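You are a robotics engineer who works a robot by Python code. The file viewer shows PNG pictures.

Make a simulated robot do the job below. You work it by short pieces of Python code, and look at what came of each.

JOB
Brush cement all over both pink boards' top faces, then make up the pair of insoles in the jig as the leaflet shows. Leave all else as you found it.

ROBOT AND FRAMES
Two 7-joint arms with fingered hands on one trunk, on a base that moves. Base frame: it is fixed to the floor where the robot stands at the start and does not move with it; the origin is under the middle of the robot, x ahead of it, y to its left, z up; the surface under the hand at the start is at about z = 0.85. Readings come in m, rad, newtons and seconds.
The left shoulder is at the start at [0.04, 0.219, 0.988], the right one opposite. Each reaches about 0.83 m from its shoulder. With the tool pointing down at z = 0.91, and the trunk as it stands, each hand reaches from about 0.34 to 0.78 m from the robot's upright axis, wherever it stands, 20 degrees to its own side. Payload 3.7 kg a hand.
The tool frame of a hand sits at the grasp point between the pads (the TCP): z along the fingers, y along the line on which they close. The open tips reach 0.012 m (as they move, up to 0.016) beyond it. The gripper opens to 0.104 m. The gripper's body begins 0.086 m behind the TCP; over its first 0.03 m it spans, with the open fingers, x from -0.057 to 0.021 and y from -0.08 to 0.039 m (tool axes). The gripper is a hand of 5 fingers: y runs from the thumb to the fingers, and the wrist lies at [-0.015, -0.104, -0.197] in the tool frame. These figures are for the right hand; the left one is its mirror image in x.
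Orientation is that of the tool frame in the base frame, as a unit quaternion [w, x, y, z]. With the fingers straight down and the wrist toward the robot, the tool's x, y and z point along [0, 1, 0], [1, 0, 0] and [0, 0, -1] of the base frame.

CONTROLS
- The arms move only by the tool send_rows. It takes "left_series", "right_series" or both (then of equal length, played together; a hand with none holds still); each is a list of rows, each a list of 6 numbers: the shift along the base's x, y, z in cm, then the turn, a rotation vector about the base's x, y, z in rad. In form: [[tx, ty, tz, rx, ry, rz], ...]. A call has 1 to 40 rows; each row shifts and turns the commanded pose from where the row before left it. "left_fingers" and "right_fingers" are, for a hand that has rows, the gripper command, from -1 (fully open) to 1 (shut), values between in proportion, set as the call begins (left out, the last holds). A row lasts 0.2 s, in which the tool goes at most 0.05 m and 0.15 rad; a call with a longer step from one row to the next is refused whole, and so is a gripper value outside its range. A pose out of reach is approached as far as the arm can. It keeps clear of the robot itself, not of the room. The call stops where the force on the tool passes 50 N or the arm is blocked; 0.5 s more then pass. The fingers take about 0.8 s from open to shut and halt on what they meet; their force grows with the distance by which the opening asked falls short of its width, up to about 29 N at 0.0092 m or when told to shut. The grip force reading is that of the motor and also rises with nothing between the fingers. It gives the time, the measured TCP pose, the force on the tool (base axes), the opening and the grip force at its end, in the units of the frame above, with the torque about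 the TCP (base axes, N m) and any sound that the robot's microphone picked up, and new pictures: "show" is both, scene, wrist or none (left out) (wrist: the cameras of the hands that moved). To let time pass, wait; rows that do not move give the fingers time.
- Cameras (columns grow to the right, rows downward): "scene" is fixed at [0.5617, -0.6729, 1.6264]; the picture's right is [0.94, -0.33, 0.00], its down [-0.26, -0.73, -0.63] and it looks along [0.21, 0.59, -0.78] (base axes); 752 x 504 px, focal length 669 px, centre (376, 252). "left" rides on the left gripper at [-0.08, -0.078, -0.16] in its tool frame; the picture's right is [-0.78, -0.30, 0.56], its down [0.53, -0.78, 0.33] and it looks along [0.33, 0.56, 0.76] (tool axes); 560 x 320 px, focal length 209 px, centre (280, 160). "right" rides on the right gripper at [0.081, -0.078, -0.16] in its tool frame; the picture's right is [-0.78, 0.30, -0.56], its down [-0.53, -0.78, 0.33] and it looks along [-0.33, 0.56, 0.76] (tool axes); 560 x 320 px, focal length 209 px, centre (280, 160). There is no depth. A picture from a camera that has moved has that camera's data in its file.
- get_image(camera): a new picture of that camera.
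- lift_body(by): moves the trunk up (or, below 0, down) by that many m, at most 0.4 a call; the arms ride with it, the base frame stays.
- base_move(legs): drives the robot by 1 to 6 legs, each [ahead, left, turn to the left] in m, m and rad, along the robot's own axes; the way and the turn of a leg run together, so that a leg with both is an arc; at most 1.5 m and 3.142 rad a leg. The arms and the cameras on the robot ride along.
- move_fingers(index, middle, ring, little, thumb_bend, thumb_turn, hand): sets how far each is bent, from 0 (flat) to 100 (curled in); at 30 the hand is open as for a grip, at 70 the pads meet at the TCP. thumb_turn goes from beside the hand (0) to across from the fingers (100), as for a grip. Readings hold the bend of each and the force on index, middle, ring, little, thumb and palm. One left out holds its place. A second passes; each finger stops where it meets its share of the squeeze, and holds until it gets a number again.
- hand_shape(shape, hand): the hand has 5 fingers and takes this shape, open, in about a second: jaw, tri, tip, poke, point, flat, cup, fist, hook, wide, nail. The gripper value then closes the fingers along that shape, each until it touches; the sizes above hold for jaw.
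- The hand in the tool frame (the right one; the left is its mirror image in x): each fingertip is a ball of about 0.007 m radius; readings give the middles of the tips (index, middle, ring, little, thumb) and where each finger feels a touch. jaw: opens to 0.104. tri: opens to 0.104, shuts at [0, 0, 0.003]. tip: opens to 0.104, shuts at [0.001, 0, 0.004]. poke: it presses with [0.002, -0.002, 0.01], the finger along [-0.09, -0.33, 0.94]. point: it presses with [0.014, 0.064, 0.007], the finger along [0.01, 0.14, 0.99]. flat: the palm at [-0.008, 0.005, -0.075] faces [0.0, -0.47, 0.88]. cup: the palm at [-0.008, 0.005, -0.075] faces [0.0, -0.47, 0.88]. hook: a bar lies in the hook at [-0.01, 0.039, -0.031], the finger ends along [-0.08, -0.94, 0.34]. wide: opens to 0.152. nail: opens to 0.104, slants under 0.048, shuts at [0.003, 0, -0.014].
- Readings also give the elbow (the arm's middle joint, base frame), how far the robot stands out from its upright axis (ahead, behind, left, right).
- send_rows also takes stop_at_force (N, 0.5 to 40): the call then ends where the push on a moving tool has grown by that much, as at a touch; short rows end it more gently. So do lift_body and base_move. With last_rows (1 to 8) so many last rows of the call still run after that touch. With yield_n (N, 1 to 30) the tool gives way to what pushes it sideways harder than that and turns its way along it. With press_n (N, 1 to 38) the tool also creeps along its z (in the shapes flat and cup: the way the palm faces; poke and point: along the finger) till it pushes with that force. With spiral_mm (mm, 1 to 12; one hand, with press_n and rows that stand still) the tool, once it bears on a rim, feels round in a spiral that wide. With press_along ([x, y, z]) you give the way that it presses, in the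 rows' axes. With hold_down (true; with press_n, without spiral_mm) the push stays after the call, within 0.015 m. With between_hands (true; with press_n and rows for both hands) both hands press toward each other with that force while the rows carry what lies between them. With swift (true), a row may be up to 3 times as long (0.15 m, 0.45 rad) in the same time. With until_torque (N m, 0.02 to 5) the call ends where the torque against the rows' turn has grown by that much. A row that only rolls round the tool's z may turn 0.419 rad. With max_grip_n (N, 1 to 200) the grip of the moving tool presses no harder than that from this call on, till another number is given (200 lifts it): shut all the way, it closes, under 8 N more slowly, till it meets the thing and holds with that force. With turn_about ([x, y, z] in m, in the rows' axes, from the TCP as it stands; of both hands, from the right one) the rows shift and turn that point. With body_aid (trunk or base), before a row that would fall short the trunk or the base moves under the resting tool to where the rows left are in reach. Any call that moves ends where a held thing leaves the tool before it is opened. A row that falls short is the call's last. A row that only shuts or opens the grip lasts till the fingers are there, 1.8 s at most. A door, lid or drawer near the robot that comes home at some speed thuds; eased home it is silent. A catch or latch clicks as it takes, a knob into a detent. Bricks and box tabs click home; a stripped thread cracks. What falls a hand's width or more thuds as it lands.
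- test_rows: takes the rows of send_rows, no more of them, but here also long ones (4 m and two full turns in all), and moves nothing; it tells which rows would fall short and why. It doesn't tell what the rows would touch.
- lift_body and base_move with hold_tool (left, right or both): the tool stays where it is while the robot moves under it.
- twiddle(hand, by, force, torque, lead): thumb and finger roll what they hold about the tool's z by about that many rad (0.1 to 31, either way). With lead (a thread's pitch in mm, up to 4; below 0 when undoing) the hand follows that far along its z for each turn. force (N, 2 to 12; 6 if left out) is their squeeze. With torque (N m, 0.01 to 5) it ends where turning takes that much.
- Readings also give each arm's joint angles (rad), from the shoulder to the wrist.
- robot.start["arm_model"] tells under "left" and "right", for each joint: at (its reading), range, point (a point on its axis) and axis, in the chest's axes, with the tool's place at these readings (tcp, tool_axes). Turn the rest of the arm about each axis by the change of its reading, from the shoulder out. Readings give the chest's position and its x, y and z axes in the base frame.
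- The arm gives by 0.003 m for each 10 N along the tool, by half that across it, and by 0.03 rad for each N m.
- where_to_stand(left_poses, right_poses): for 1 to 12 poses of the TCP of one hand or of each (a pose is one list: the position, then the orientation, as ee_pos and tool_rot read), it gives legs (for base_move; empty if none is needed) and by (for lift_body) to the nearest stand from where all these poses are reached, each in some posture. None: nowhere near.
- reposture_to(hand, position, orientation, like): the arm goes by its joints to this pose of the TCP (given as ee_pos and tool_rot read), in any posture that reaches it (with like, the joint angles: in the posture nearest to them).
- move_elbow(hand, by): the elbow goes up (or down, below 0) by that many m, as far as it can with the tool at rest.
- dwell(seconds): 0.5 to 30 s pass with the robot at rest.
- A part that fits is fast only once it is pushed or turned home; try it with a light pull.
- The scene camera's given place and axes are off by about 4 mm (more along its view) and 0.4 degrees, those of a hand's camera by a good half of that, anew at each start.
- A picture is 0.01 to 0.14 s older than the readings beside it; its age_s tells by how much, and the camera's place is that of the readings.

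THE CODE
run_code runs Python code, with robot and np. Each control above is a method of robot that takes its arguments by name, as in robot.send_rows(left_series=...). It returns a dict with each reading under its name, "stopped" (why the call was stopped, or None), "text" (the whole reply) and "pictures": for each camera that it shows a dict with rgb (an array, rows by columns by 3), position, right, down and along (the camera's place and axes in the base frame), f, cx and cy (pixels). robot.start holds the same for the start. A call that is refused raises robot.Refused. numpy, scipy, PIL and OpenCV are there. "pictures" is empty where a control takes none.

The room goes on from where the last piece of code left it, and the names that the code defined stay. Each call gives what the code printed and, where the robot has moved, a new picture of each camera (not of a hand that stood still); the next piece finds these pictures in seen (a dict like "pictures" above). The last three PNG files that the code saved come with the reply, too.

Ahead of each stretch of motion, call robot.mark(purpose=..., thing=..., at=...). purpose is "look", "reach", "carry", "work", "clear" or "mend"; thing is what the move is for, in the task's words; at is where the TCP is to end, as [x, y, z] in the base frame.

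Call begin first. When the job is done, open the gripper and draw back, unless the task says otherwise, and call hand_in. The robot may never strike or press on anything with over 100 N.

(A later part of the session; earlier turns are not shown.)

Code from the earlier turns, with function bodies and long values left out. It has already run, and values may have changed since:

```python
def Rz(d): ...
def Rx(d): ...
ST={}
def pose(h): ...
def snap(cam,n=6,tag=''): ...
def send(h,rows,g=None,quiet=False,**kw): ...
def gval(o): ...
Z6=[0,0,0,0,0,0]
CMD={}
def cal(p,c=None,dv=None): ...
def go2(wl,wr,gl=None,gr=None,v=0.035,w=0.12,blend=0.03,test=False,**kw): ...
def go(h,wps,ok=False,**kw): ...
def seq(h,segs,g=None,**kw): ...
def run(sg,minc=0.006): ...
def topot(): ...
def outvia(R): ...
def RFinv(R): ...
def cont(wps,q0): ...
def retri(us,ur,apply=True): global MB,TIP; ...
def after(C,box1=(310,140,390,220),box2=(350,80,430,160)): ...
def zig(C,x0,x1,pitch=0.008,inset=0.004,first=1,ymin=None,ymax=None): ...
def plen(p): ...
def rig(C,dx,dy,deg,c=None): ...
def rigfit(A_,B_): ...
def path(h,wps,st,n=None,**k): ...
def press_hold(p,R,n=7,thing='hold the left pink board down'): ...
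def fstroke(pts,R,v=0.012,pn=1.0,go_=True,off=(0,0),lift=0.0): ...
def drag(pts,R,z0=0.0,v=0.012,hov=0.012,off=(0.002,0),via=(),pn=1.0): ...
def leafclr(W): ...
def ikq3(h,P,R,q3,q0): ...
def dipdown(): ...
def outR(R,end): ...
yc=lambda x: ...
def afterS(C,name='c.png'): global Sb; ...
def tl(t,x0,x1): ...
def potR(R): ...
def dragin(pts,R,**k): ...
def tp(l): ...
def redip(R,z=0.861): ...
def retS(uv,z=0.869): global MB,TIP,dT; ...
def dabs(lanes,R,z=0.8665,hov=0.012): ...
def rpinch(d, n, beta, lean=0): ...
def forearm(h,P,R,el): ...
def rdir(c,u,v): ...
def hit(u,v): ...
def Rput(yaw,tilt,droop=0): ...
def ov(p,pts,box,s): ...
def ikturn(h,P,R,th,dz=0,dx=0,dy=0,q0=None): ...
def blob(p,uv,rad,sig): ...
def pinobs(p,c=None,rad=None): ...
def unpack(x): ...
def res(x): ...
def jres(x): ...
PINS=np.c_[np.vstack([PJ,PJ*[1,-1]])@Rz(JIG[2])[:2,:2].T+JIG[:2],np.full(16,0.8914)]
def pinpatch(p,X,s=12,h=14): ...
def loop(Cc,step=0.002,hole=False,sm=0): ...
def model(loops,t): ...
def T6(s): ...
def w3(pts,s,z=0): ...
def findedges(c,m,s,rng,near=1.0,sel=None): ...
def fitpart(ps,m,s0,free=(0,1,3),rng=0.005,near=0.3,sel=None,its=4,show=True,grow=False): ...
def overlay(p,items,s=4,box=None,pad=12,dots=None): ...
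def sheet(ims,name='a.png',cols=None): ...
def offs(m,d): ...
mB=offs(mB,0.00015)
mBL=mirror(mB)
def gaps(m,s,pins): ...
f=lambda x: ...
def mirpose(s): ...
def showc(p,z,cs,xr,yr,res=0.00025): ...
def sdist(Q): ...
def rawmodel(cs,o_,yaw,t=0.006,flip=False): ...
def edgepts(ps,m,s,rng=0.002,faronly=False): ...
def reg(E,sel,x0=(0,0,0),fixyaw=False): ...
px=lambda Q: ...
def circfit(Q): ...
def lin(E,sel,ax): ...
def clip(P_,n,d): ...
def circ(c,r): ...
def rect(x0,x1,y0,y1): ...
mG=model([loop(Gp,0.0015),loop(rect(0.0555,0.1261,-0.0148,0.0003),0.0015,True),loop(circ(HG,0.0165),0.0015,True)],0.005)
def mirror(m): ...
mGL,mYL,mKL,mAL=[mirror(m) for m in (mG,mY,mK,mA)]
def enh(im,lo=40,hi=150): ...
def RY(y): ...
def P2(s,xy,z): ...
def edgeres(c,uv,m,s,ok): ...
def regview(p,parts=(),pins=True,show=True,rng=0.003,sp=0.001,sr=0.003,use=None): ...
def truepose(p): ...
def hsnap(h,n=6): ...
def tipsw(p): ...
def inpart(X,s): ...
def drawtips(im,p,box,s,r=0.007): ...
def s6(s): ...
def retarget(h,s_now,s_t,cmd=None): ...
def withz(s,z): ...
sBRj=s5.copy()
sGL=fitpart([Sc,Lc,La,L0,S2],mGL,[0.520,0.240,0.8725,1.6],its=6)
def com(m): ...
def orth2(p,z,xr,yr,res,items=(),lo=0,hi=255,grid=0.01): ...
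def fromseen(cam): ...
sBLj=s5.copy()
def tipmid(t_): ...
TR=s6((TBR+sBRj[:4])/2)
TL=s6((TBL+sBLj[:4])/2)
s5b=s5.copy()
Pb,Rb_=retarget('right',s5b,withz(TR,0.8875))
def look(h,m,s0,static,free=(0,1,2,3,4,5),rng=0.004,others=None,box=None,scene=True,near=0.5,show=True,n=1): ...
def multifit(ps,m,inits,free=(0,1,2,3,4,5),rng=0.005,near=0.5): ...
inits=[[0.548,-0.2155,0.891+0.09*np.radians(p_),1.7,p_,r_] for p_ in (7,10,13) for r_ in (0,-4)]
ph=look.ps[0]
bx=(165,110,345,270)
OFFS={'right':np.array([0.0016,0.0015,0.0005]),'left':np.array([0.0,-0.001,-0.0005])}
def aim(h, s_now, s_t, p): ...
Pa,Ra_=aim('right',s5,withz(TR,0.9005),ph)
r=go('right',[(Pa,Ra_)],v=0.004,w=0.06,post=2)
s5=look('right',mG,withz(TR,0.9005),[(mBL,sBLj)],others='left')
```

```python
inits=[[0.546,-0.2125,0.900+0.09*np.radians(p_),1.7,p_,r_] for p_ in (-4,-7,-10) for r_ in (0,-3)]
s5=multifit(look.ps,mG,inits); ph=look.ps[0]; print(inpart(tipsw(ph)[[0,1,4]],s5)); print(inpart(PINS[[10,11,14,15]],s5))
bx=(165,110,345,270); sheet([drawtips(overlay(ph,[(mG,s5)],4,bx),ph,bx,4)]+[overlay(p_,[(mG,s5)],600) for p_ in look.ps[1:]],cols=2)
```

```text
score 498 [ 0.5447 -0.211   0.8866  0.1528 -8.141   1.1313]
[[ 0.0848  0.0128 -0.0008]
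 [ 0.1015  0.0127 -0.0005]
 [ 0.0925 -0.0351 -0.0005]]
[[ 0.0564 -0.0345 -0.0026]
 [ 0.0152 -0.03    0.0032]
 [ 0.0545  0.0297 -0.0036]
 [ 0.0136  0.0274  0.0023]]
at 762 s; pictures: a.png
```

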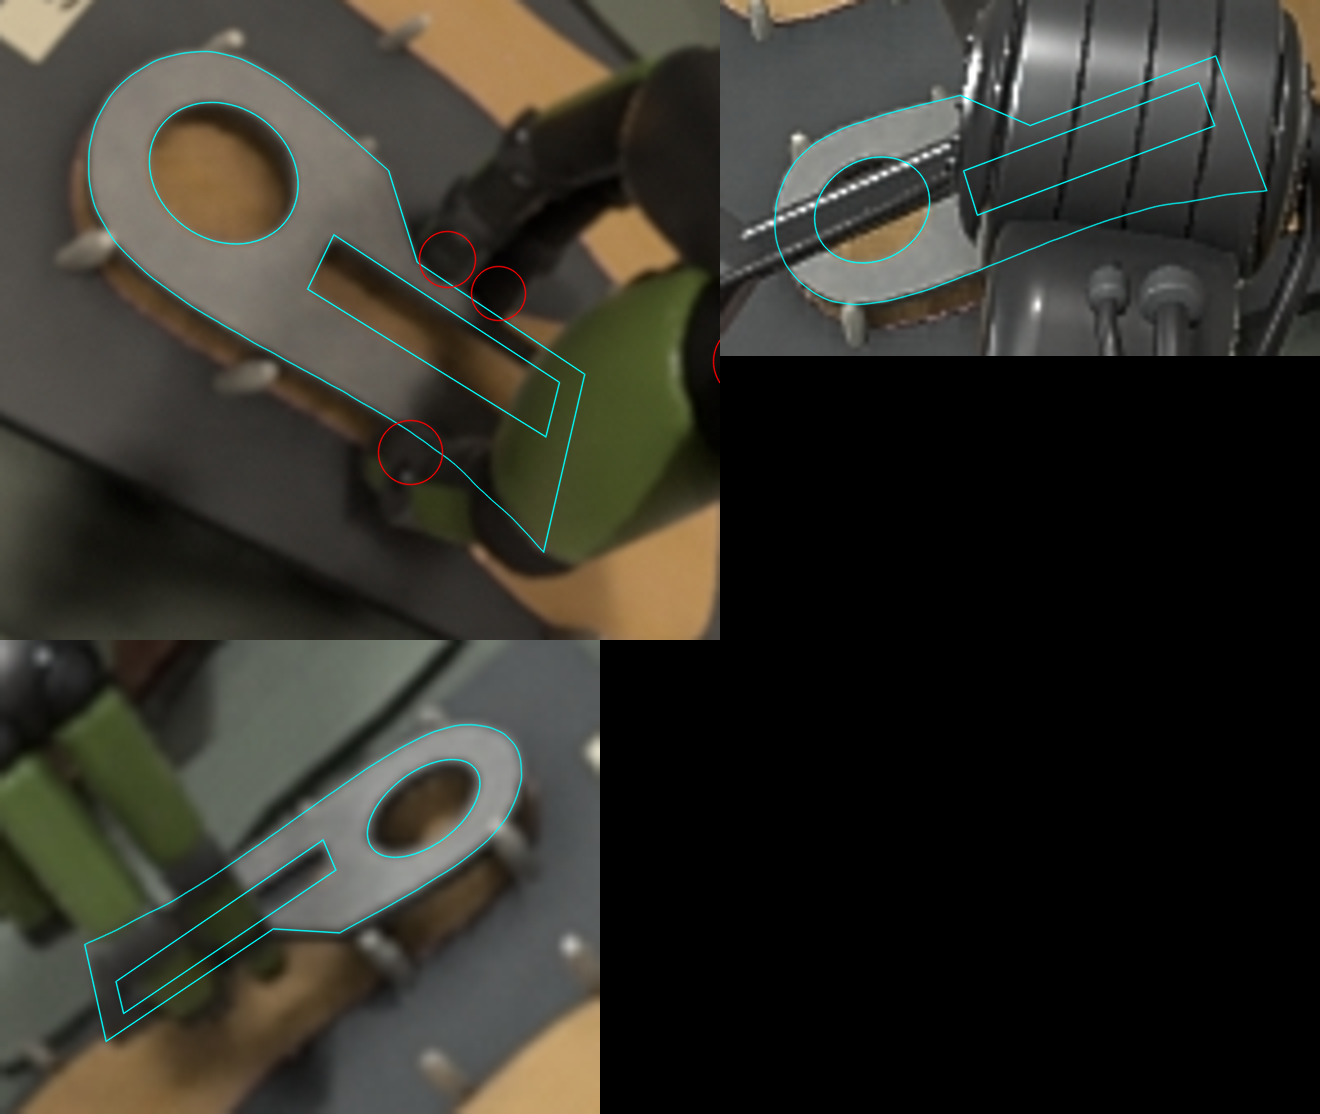

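```python
OFFS['right']=np.array([0.0005,0.0005,0.0])
Pb,Rb_=aim('right',s5,withz(TR,0.8865),ph); print(Pb)
robot.mark(purpose='carry',thing='right grey heel frame onto the right board',at=[float(x) for x in Pb])
r=go('right',[(Pb,Rb_)],v=0.003,w=0.04,post=1,stop_at_force=3.0)
print(pose('right')[0]-Pb)
s5=look('right',mG,withz(TR,0.8865),[(mBL,sBLj)],others='left'); print(TR); print(inpart(tipsw(look.ps[0])[[0,1,4]],s5))
```

```text
[ 0.6387 -0.2202  0.889 ]
t764.0 stop: None right P[ 0.6389 -0.2204  0.8871] F[-0.5 -0.3  1.4] open 0.0313 grip 7.5 ff[4.0, 3.7, 0.0, 0.0, 7.4, 0.0] q[ 1.34  0.79 -1.25  1.89  1.81 -1.18 -0.58]
[ 0.0002 -0.0002 -0.0019]
right dv mm [ 0.38 -0.17 -0.89] deg [-0.05  0.04  0.1 ] pins [2, 3, 6, 9, 10, 11, 14, 15] px 0.21 edges [154]
left dv mm [ 0.51 -1.84 -0.02] deg [ 0.17 -0.02 -0.03] pins [2, 3, 6, 7, 8, 10, 11, 15] px 0.16 edges [129]
pose [ 0.5468 -0.2116  0.8843  1.4586 -0.9118  0.1588] res 0.21 mm n [298, 225, 226] 
[ 0.5464 -0.212   0.881   1.6813  0.      0.    ]
[[ 0.0841  0.0109 -0.0029]
 [ 0.1008  0.0108 -0.0027]
 [ 0.0929 -0.0369 -0.003 ]]
at 764 s; pictures: scene, right, a.png
```

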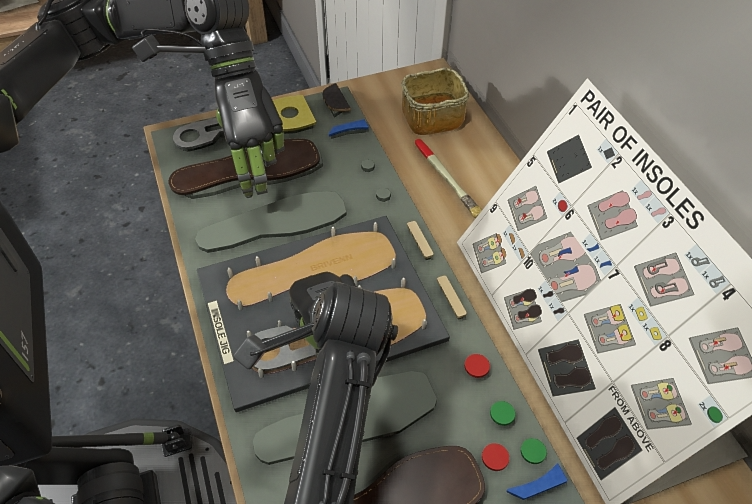

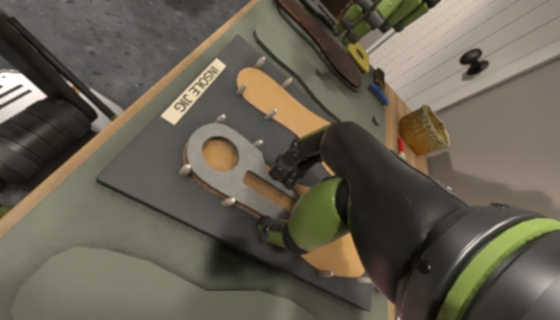

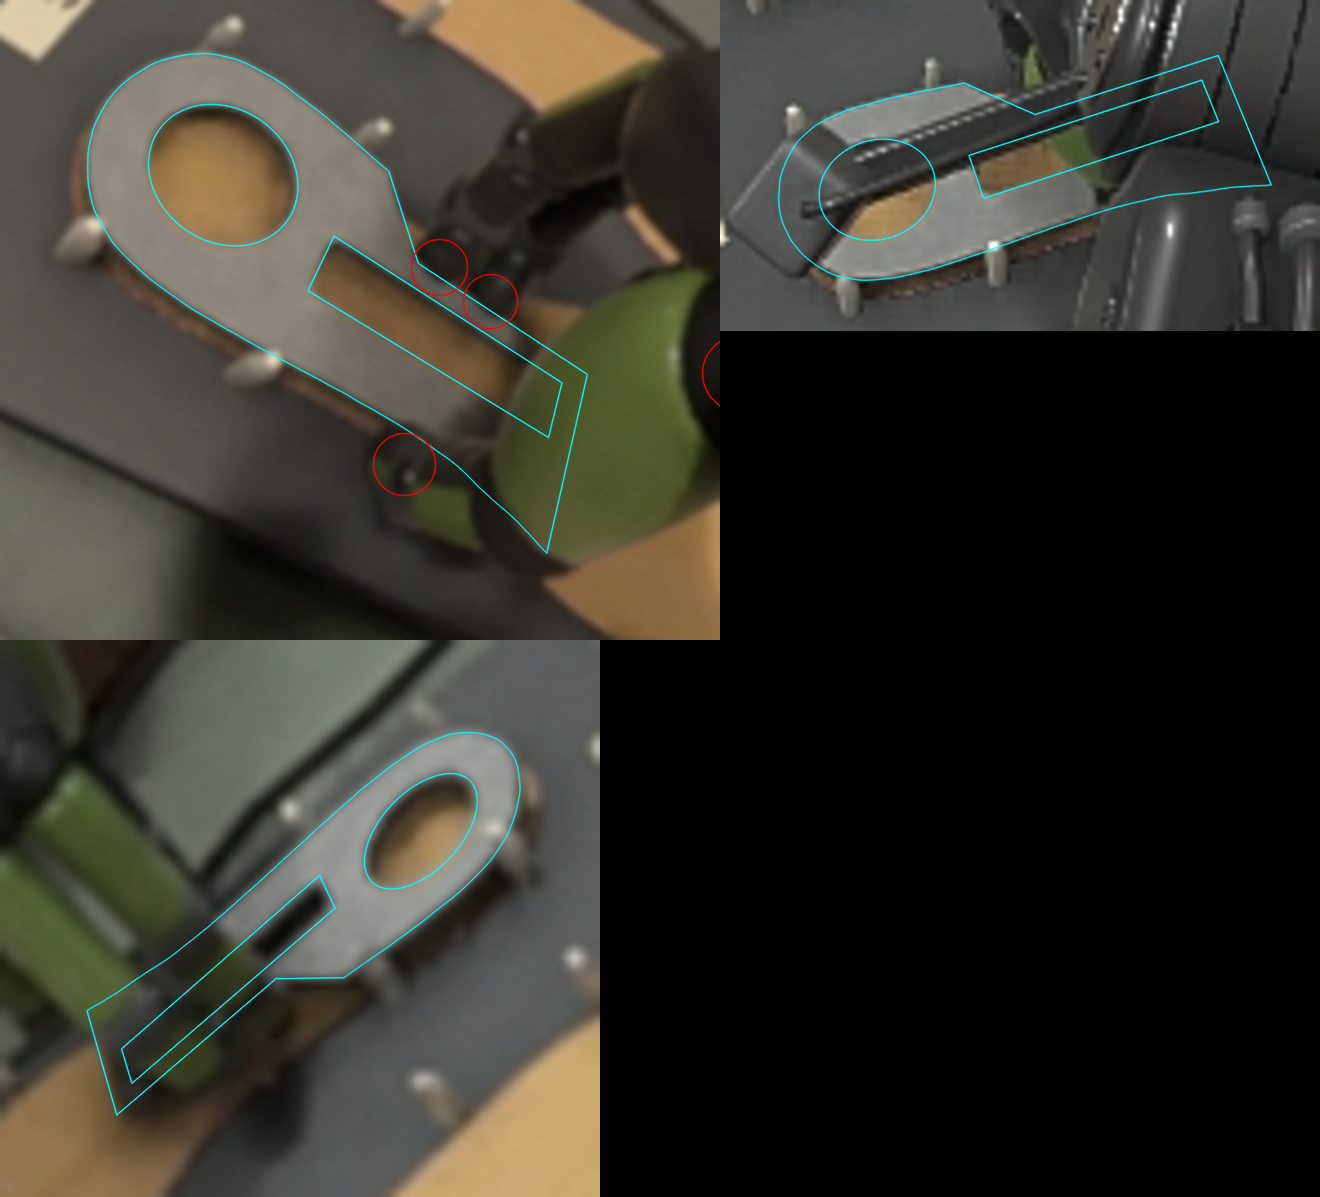

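```python
robot.mark(purpose='clear',thing='right grey heel frame',at=[0.639,-0.22,0.92])
r=send('right',[[0,0,0.05,0,0,0],Z6],gval(0.048),max_grip_n=200)
P_,R_=pose('right'); CMD['right']=None
r=go('right',[(P_+[0,0,0.03],RY(91.7))],v=0.015)
s5=look('right',mG,withz(TR,0.881),[(mBL,sBLj)],others='left',n=2,box=(160,100,345,270)); print(TR)
```

```text
t765.4 stop: None right P[ 0.6391 -0.2212  0.8877] F[ 0.2 -0.2  0.5] open 0.0481 grip 0.0 ff[0.0, 0.0, 0.0, 0.0, 0.1, 0.1] q[ 1.34  0.79 -1.25  1.89  1.81 -1.18 -0.58]
t766.7 stop: None right P[ 0.6383 -0.2208  0.9176] F[-0.4 -0.7 -0.9] open 0.0481 grip 0.1 ff[0.1, 0.0, 0.0, 0.1, 0.0, 0.0] q[ 1.41  0.76 -1.23  1.86  1.85 -1.26 -0.52]
right dv mm [ 0.38 -0.2   0.36] deg [-0.17  0.05 -0.07] pins [2, 3, 8, 10, 11, 14, 15] px 0.05 edges [152]
left dv mm [ 0.3  -1.11  0.08] deg [ 0.04 -0.1   0.06] pins [2, 3, 6, 7, 8, 10, 11, 15] px 0.22 edges [130]
pose [ 0.547  -0.2114  0.8807  1.3414 -0.0225 -0.8845] res 0.22 mm n [351, 220, 311] 
[ 0.5464 -0.212   0.881   1.6813  0.      0.    ]
at 767 s; pictures: scene, right, a.png
```

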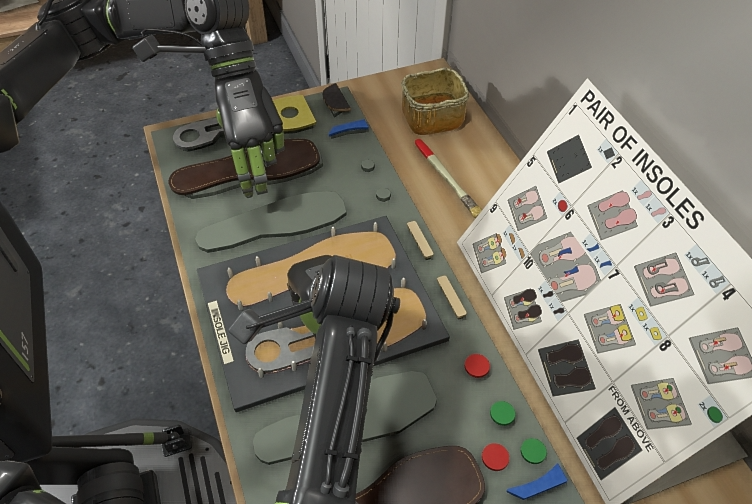

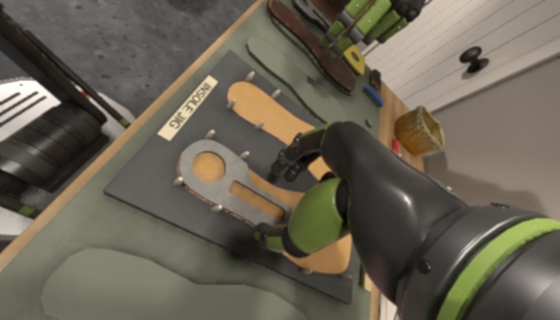

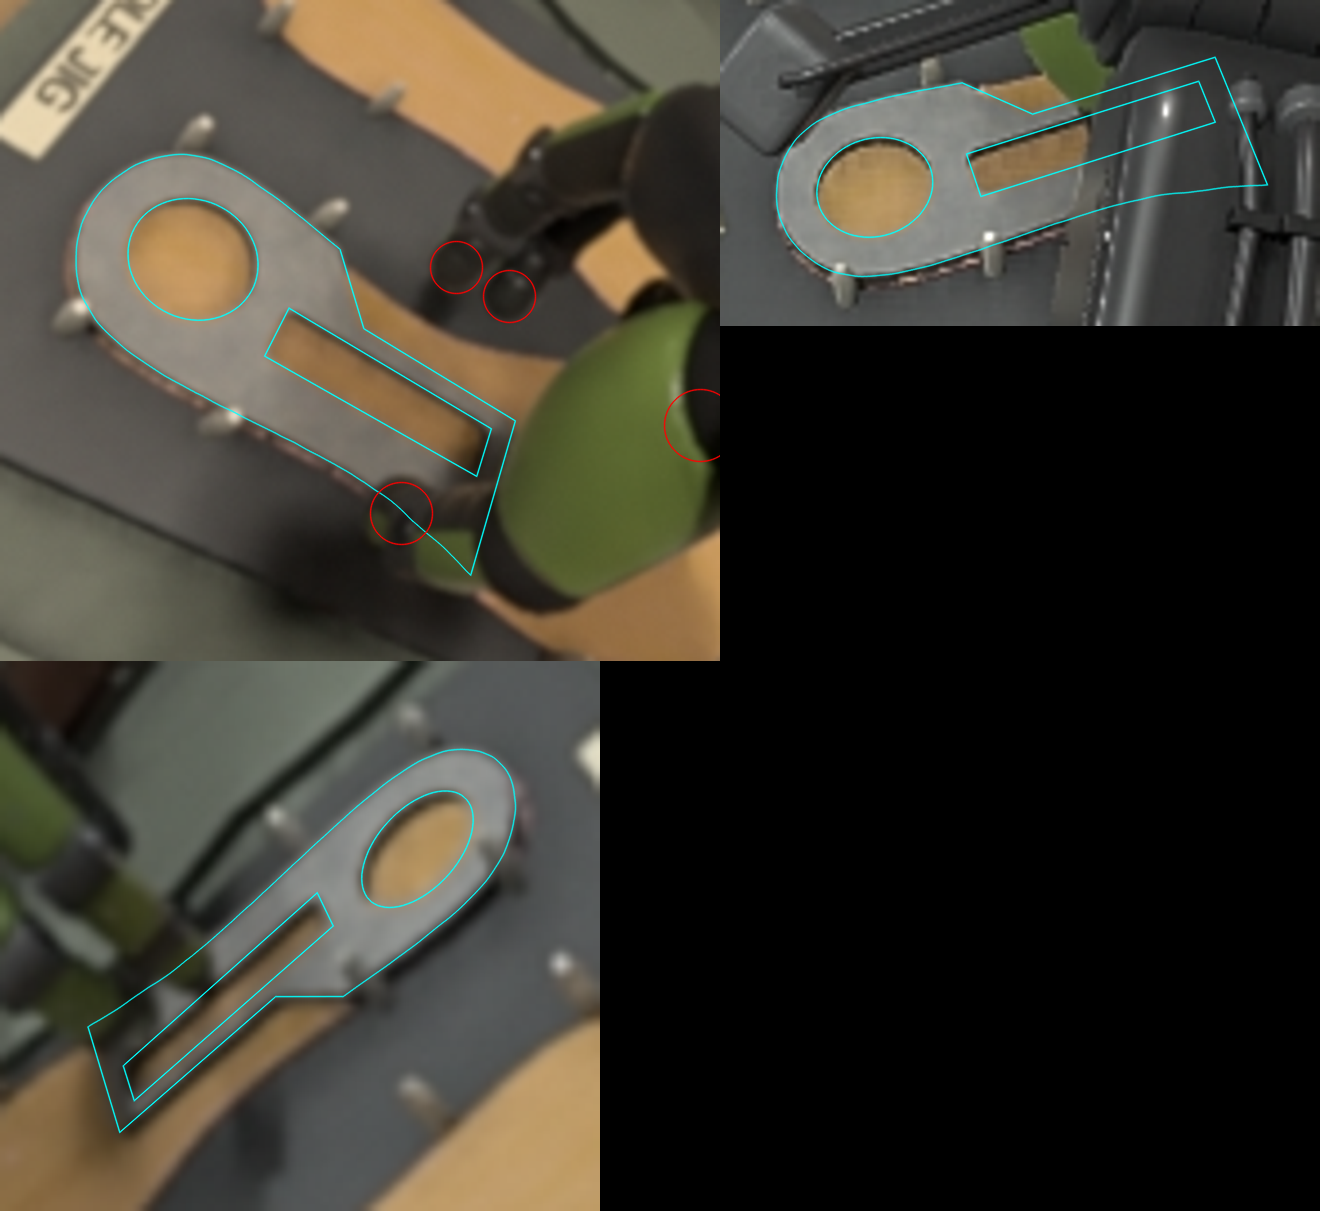

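```python
sGRj=s5.copy(); sGRj[4:]=0; sGRj[2]=0.8808
gGL=P2(sGL,(0.092,0.0123),0.895)
robot.mark(purpose='reach',thing='left grey heel frame',at=[float(gGL[0]),float(gGL[1]),0.873])
Rl_=Rx(-1.0)@RY(-90+sGL[3])
r=go2([((0.612,0.22,0.935),Rl_),(gGL,Rl_)],[((0.645,-0.26,0.94),RY(91.7)),((0.66,-0.36,0.95),RY(85))],v=0.03,blend=0.02)
Lg=hsnap('left',2); regview(Lg,[(mGL,sGL)],pins=False); t_=inpart(tipsw(Lg)[[0,1,4]],sGL); print(t_,tipmid(t_))
bx=(215,120,395,270); sheet([drawtips(overlay(Lg,[(mGL,sGL)],4.5,bx),Lg,bx,4.5)])
```

```text
t769.7 stop: None
left P[0.6121 0.2552 0.8959] F[-0.6  0.6 -0.7] open 0.0577 grip 0.0 ff[0.0, 0.0, 0.0, 0.0, 0.0, 0.0] q[ 1.12  1.37 -0.98  1.54  2.13 -1.59 -1.36]
right P[ 0.6598 -0.3579  0.9496] F[-0.3 -0.2  0. ] open 0.0481 grip 0.0 ff[0.1, 0.0, 0.0, 0.1, 0.0, 0.1] q[ 1.4   1.04 -1.12  1.76  2.   -1.42 -0.74]
left dv mm [-0.47 -0.14  1.44] deg [ 0.03 -0.09 -0.1 ] pins [] px 0.00 edges [342]
[[ 0.0827 -0.0236  0.0211]
 [ 0.1008 -0.0239  0.0215]
 [ 0.0919  0.0499  0.0212]] [0.0918 0.0131 0.0212]
at 770 s; pictures: scene, right, left, a.png
```

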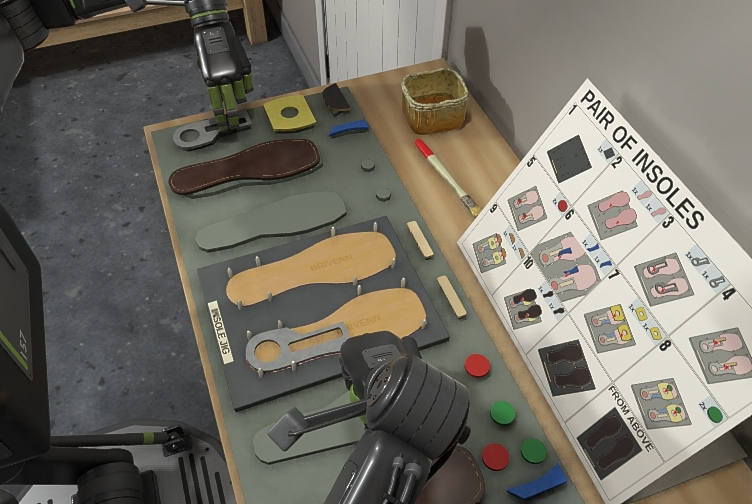

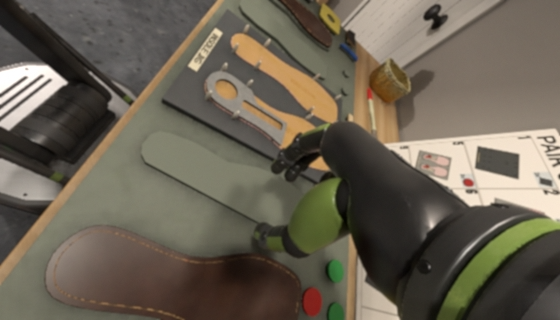

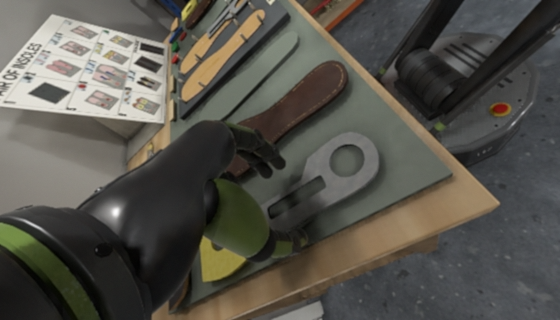

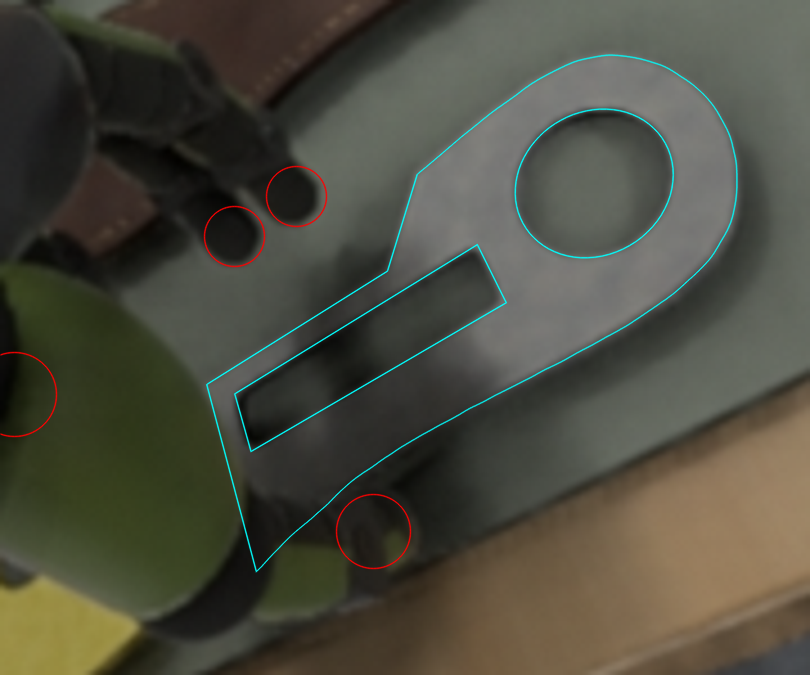

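```python
want=np.array([0.092,0.0123,-0.0022]); d=Rz(sGL[3])@(want-tipmid(t_)); tg=Lg['tcp']+d-[0,-0.0005,0]; print(tg)
r=go('left',[(tg+[0,0,0.008],Rl_),(tg,Rl_)],v=0.008,blend=0.003)
r=send('left',[Z6]*3,1.0,max_grip_n=7.5)
print(ST['left_fingertips'],r.get('left_touch'))
Lg2=hsnap('left',1); Lg2['dv']=Lg['dv']; sg=fitpart([Lg2],mGL,sGL,its=6); t_=inpart(tipsw(Lg2)[[0,1,4]],sg); print(t_,tipmid(t_))
bx=(215,120,395,270); sheet([drawtips(overlay(Lg2,[(mGL,sg)],4.5,bx),Lg2,bx,4.5)])
```

```text
[0.6123 0.2549 0.8725]
t771.0 stop: None left P[0.6115 0.2562 0.8732] F[ 0.5 -0.5  0.1] open 0.0577 grip 0.0 ff[0.0, 0.0, 0.0, 0.0, 0.0, 0.1] q[ 1.06  1.37 -0.99  1.54  2.13 -1.54 -1.4 ]
t773.1 stop: None left P[0.6117 0.2562 0.8735] F[ 0.6 -0.7  0.2] open 0.0325 grip 7.8 ff[3.4, 3.4, 0.0, 0.1, 6.9, 0.0] q[ 1.06  1.37 -0.99  1.54  2.13 -1.54 -1.4 ]
[[-0.0088, 0.0229, 0.0037], [0.0081, 0.0237, 0.0034], [0.0255, -0.0063, -0.0622], [0.0363, -0.0072, -0.0682], [-0.0004, -0.0254, 0.0033]] [[-0.0092, 0.0181, 0.0046], [0.0077, 0.0185, 0.0036], None, None, [0.0001, -0.0201, 0.0028]]
pose [0.5199 0.244  0.8725 0.9048 0.     0.    ] res 0.08 mm n [284] 
[[ 0.0828 -0.0123 -0.0009]
 [ 0.0997 -0.0131 -0.0005]
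 [ 0.091   0.036  -0.0013]] [ 0.0911  0.0116 -0.001 ]
at 773 s; pictures: scene, left, a.png
```

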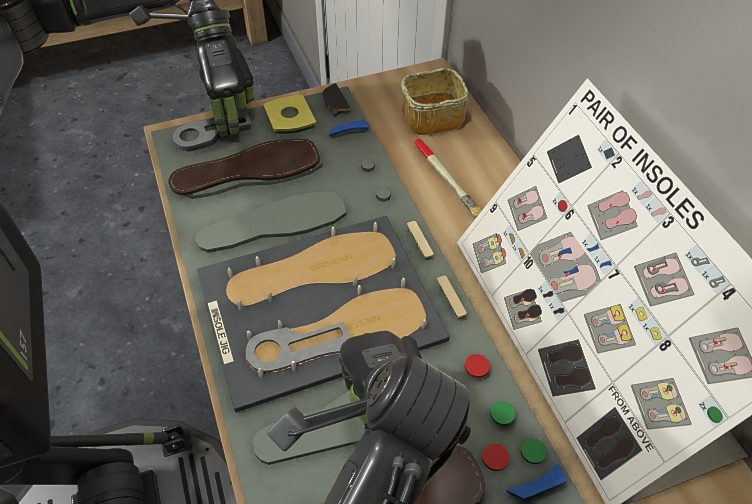

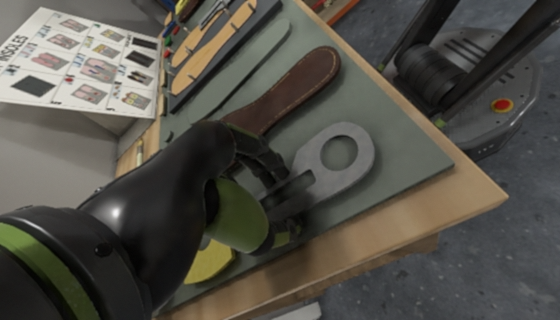

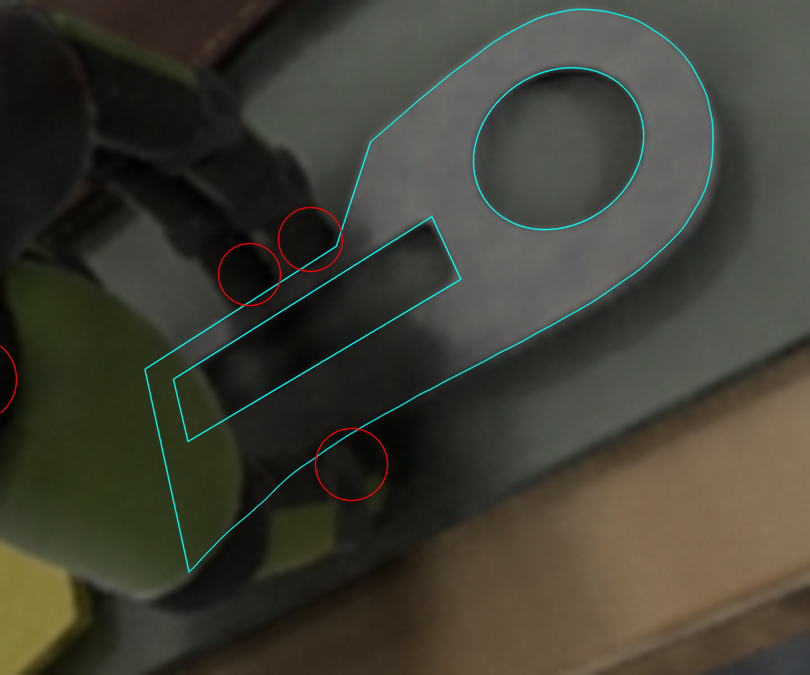

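```python
st_=withz(TL,0.9025+0.09*np.radians(2.3)); st_[4]=2.3
Pt,Rt=retarget('left',sg,st_,cmd=truepose(Lg2)); Pt=Pt+[-0.0003,0.001,0.0005]
robot.mark(purpose='carry',thing='left grey heel frame onto the left board',at=[float(x) for x in Pt])
Pc,Rl_=CMD['left']
r=seq('left',[([(Pc+[0,0,0.01],Rl_)],dict(v=0.005,ease=False)),([(Pc+[0,-0.005,0.045],Rl_),(Pt+[0,0.04,0.012],Rt),(Pt+[0,0.008,0.004],Rt)],dict(v=0.035,blend=0.02)),([(Pt,Rt)],dict(v=0.004))])
print(pose('left')[0]-Pt)
RS=[(mB,sBRj),(mG,sGRj)]
s5=look('left',mGL,withz(TL,0.9025),[(mG,sGRj)],others='right'); print(TL); print(inpart(tipsw(look.ps[0])[[0,1,4]],s5))
```

```text
t777.7 stop: None left P[ 0.6343 -0.0897  0.9056] F[ 0.  -0.5 -0.2] open 0.0325 grip 7.8 ff[3.5, 3.3, 0.0, 0.0, 6.7, 0.0] q[ 1.34  0.7  -1.18  1.87  1.77 -1.25 -0.42]
[0.0003 0.0004 0.0002]
left dv mm [ 2.1  -1.5  -0.79] deg [ 0.01 -0.2   0.08] pins [0, 1, 2, 3, 10, 11, 14, 15] px 0.16 edges [303]
right dv mm [-0.77 -0.23 -1.23] deg [ 0.18 -0.11  0.03] pins [0, 1, 4, 6, 7, 10, 11, 14, 15] px 0.29 edges [392]
pose [ 0.5424 -0.1044  0.9053  2.494  -0.3237 -0.0947] res 0.18 mm n [291, 253, 226] 
[ 0.5432 -0.1046  0.881   1.7888  0.      0.    ]
[[ 0.0852 -0.0137 -0.0038]
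 [ 0.102  -0.0129 -0.0046]
 [ 0.0936  0.0337 -0.0038]]
at 778 s; pictures: scene, left, a.png
```

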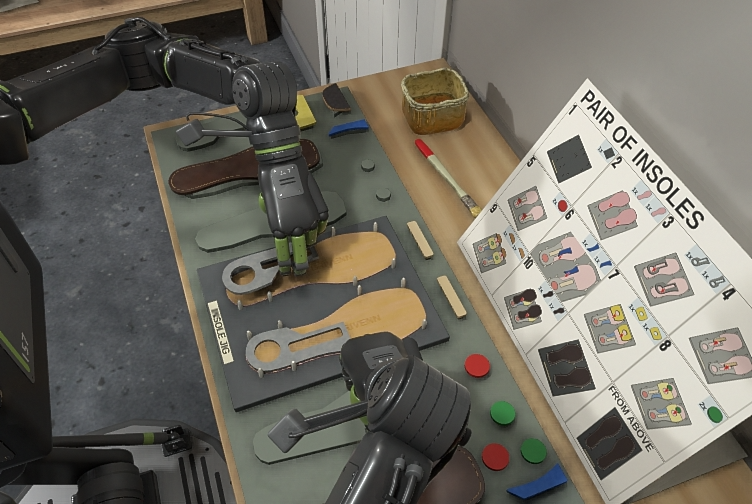

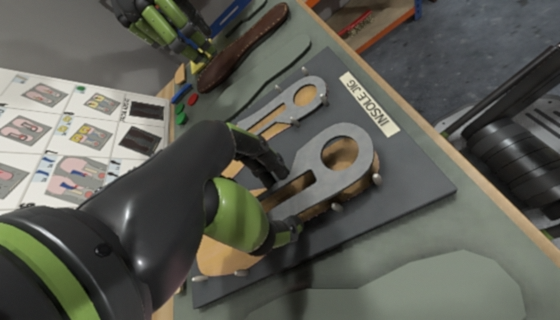

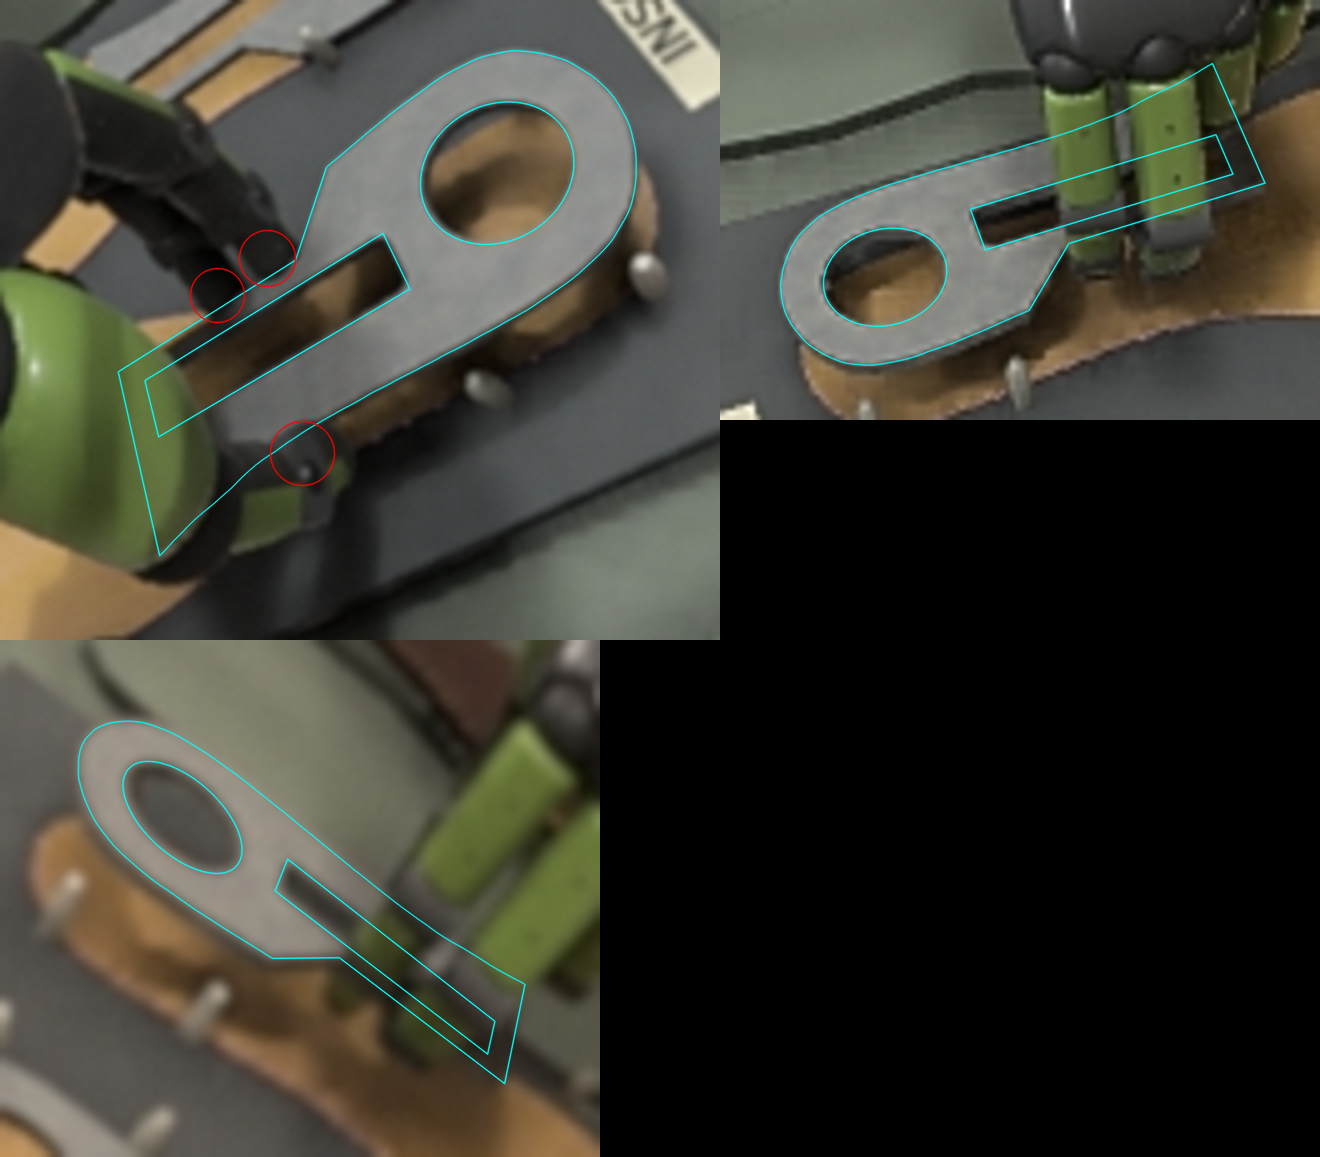

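```python
OFFS['left']=np.array([0.0002,0.0,0.0]); ph=look.ps[0]
Pa,Ra_=aim('left',s5,withz(TL,0.9005),ph); Pb,Rb_=aim('left',s5,withz(TL,0.8868),ph)
r=go('left',[(Pa,Ra_),(Pb,Rb_)],v=0.004,w=0.02,blend=0.001,post=1,stop_at_force=2.5)
print(pose('left')[0]-Pb)
s5=look('left',mGL,withz(TL,0.8868),[(mG,sGRj)],others='right'); print(TL); print(inpart(tipsw(look.ps[0])[[0,1,4]],s5))
```

```text
t779.3 stop: None left P[ 0.6342 -0.0892  0.8886] F[-0.3 -1.   0.6] open 0.0323 grip 7.8 ff[3.7, 3.9, 0.1, 0.0, 6.7, 0.1] q[ 1.3   0.7  -1.19  1.86  1.75 -1.23 -0.46]
[-0.0009  0.0018  0.002 ]
left dv mm [-0.   -1.38  0.15] deg [-0.08 -0.17  0.03] pins [1, 2, 3, 6, 7, 10, 11, 14, 15] px 0.22 edges [313]
right dv mm [-0.64  0.25 -0.82] deg [-0.03 -0.03  0.06] pins [2, 3, 4, 6, 7, 10, 11, 14, 15] px 0.25 edges [396]
pose [ 0.5434 -0.1029  0.8875  1.6456  0.7384  0.4068] res 0.19 mm n [276, 244, 246] 
[ 0.5432 -0.1046  0.881   1.7888  0.      0.    ]
[[ 0.0819 -0.0132 -0.0005]
 [ 0.0995 -0.0134 -0.0017]
 [ 0.0902  0.0343 -0.0007]]
at 779 s; pictures: scene, left, a.png
```

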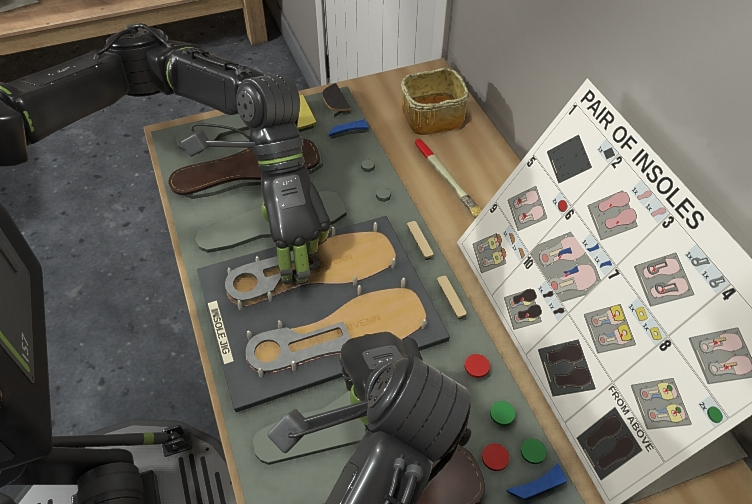

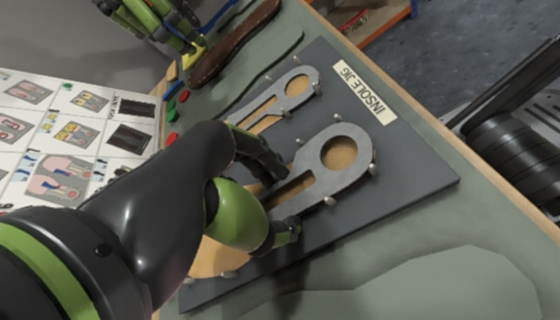

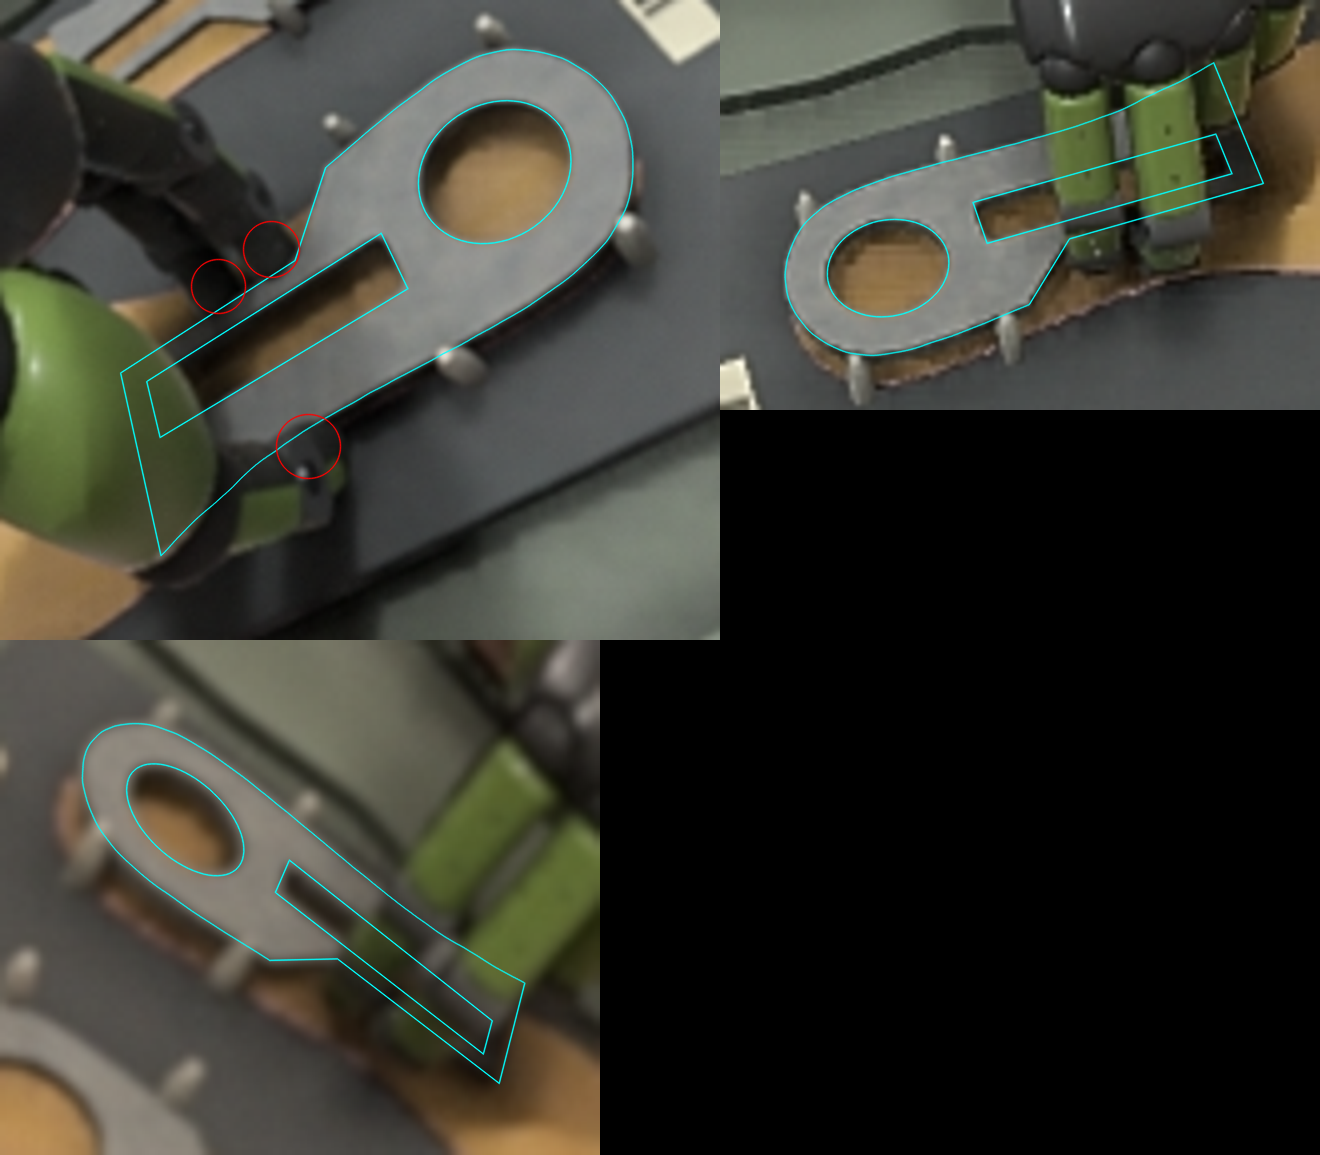

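```python
def nudge(h,d,dR=None,post=2,**kw):
    Pc,Rc=CMD.get(h) or pose(h); P0=pose(h)[0]
    r=go(h,[(Pc+np.array(d),Rc if dR is None else dR@Rc)],v=0.003,w=0.03,post=post,quiet=True,**kw)
    print('asked',np.round(np.array(d)*1000,1),'got',np.round((pose(h)[0]-P0)*1000,1),'F',ST[h+'_wrist_force'],'ff',ST[h+'_finger forces'],r['stopped']); return r
r=nudge('left',[-0.0003,-0.0016,-0.0015])
s5=look('left',mGL,withz(TL,0.886),[(mG,sGRj)],others='right'); print(TL); print(inpart(tipsw(look.ps[0])[[0,1,4]],s5))
```

```text
asked [-0.3 -1.6 -1.5] got [ 0.6 -2.5 -0.9] F [0.7, 1.2, 2.5] ff [3.2, 6.9, 0.0, 0.0, 7.6, 0.0] None
left dv mm [ 0.03 -1.31 -0.51] deg [ 0.02 -0.13  0.05] pins [1, 2, 3, 6, 7, 10, 11, 14] px 0.23 edges [313]
right dv mm [-0.75  0.02 -0.8 ] deg [ 0.04 -0.07  0.03] pins [1, 2, 3, 4, 6, 7, 10, 11, 14, 15] px 0.19 edges [393]
pose [ 0.5431 -0.1045  0.8852  1.9067 -0.5412  0.0813] res 0.21 mm n [290, 238, 251] 
[ 0.5432 -0.1046  0.881   1.7888  0.      0.    ]
[[ 0.0827 -0.0144 -0.0016]
 [ 0.1013 -0.0139 -0.0011]
 [ 0.0912  0.0336 -0.0026]]
at 780 s; pictures: scene, a.png
```

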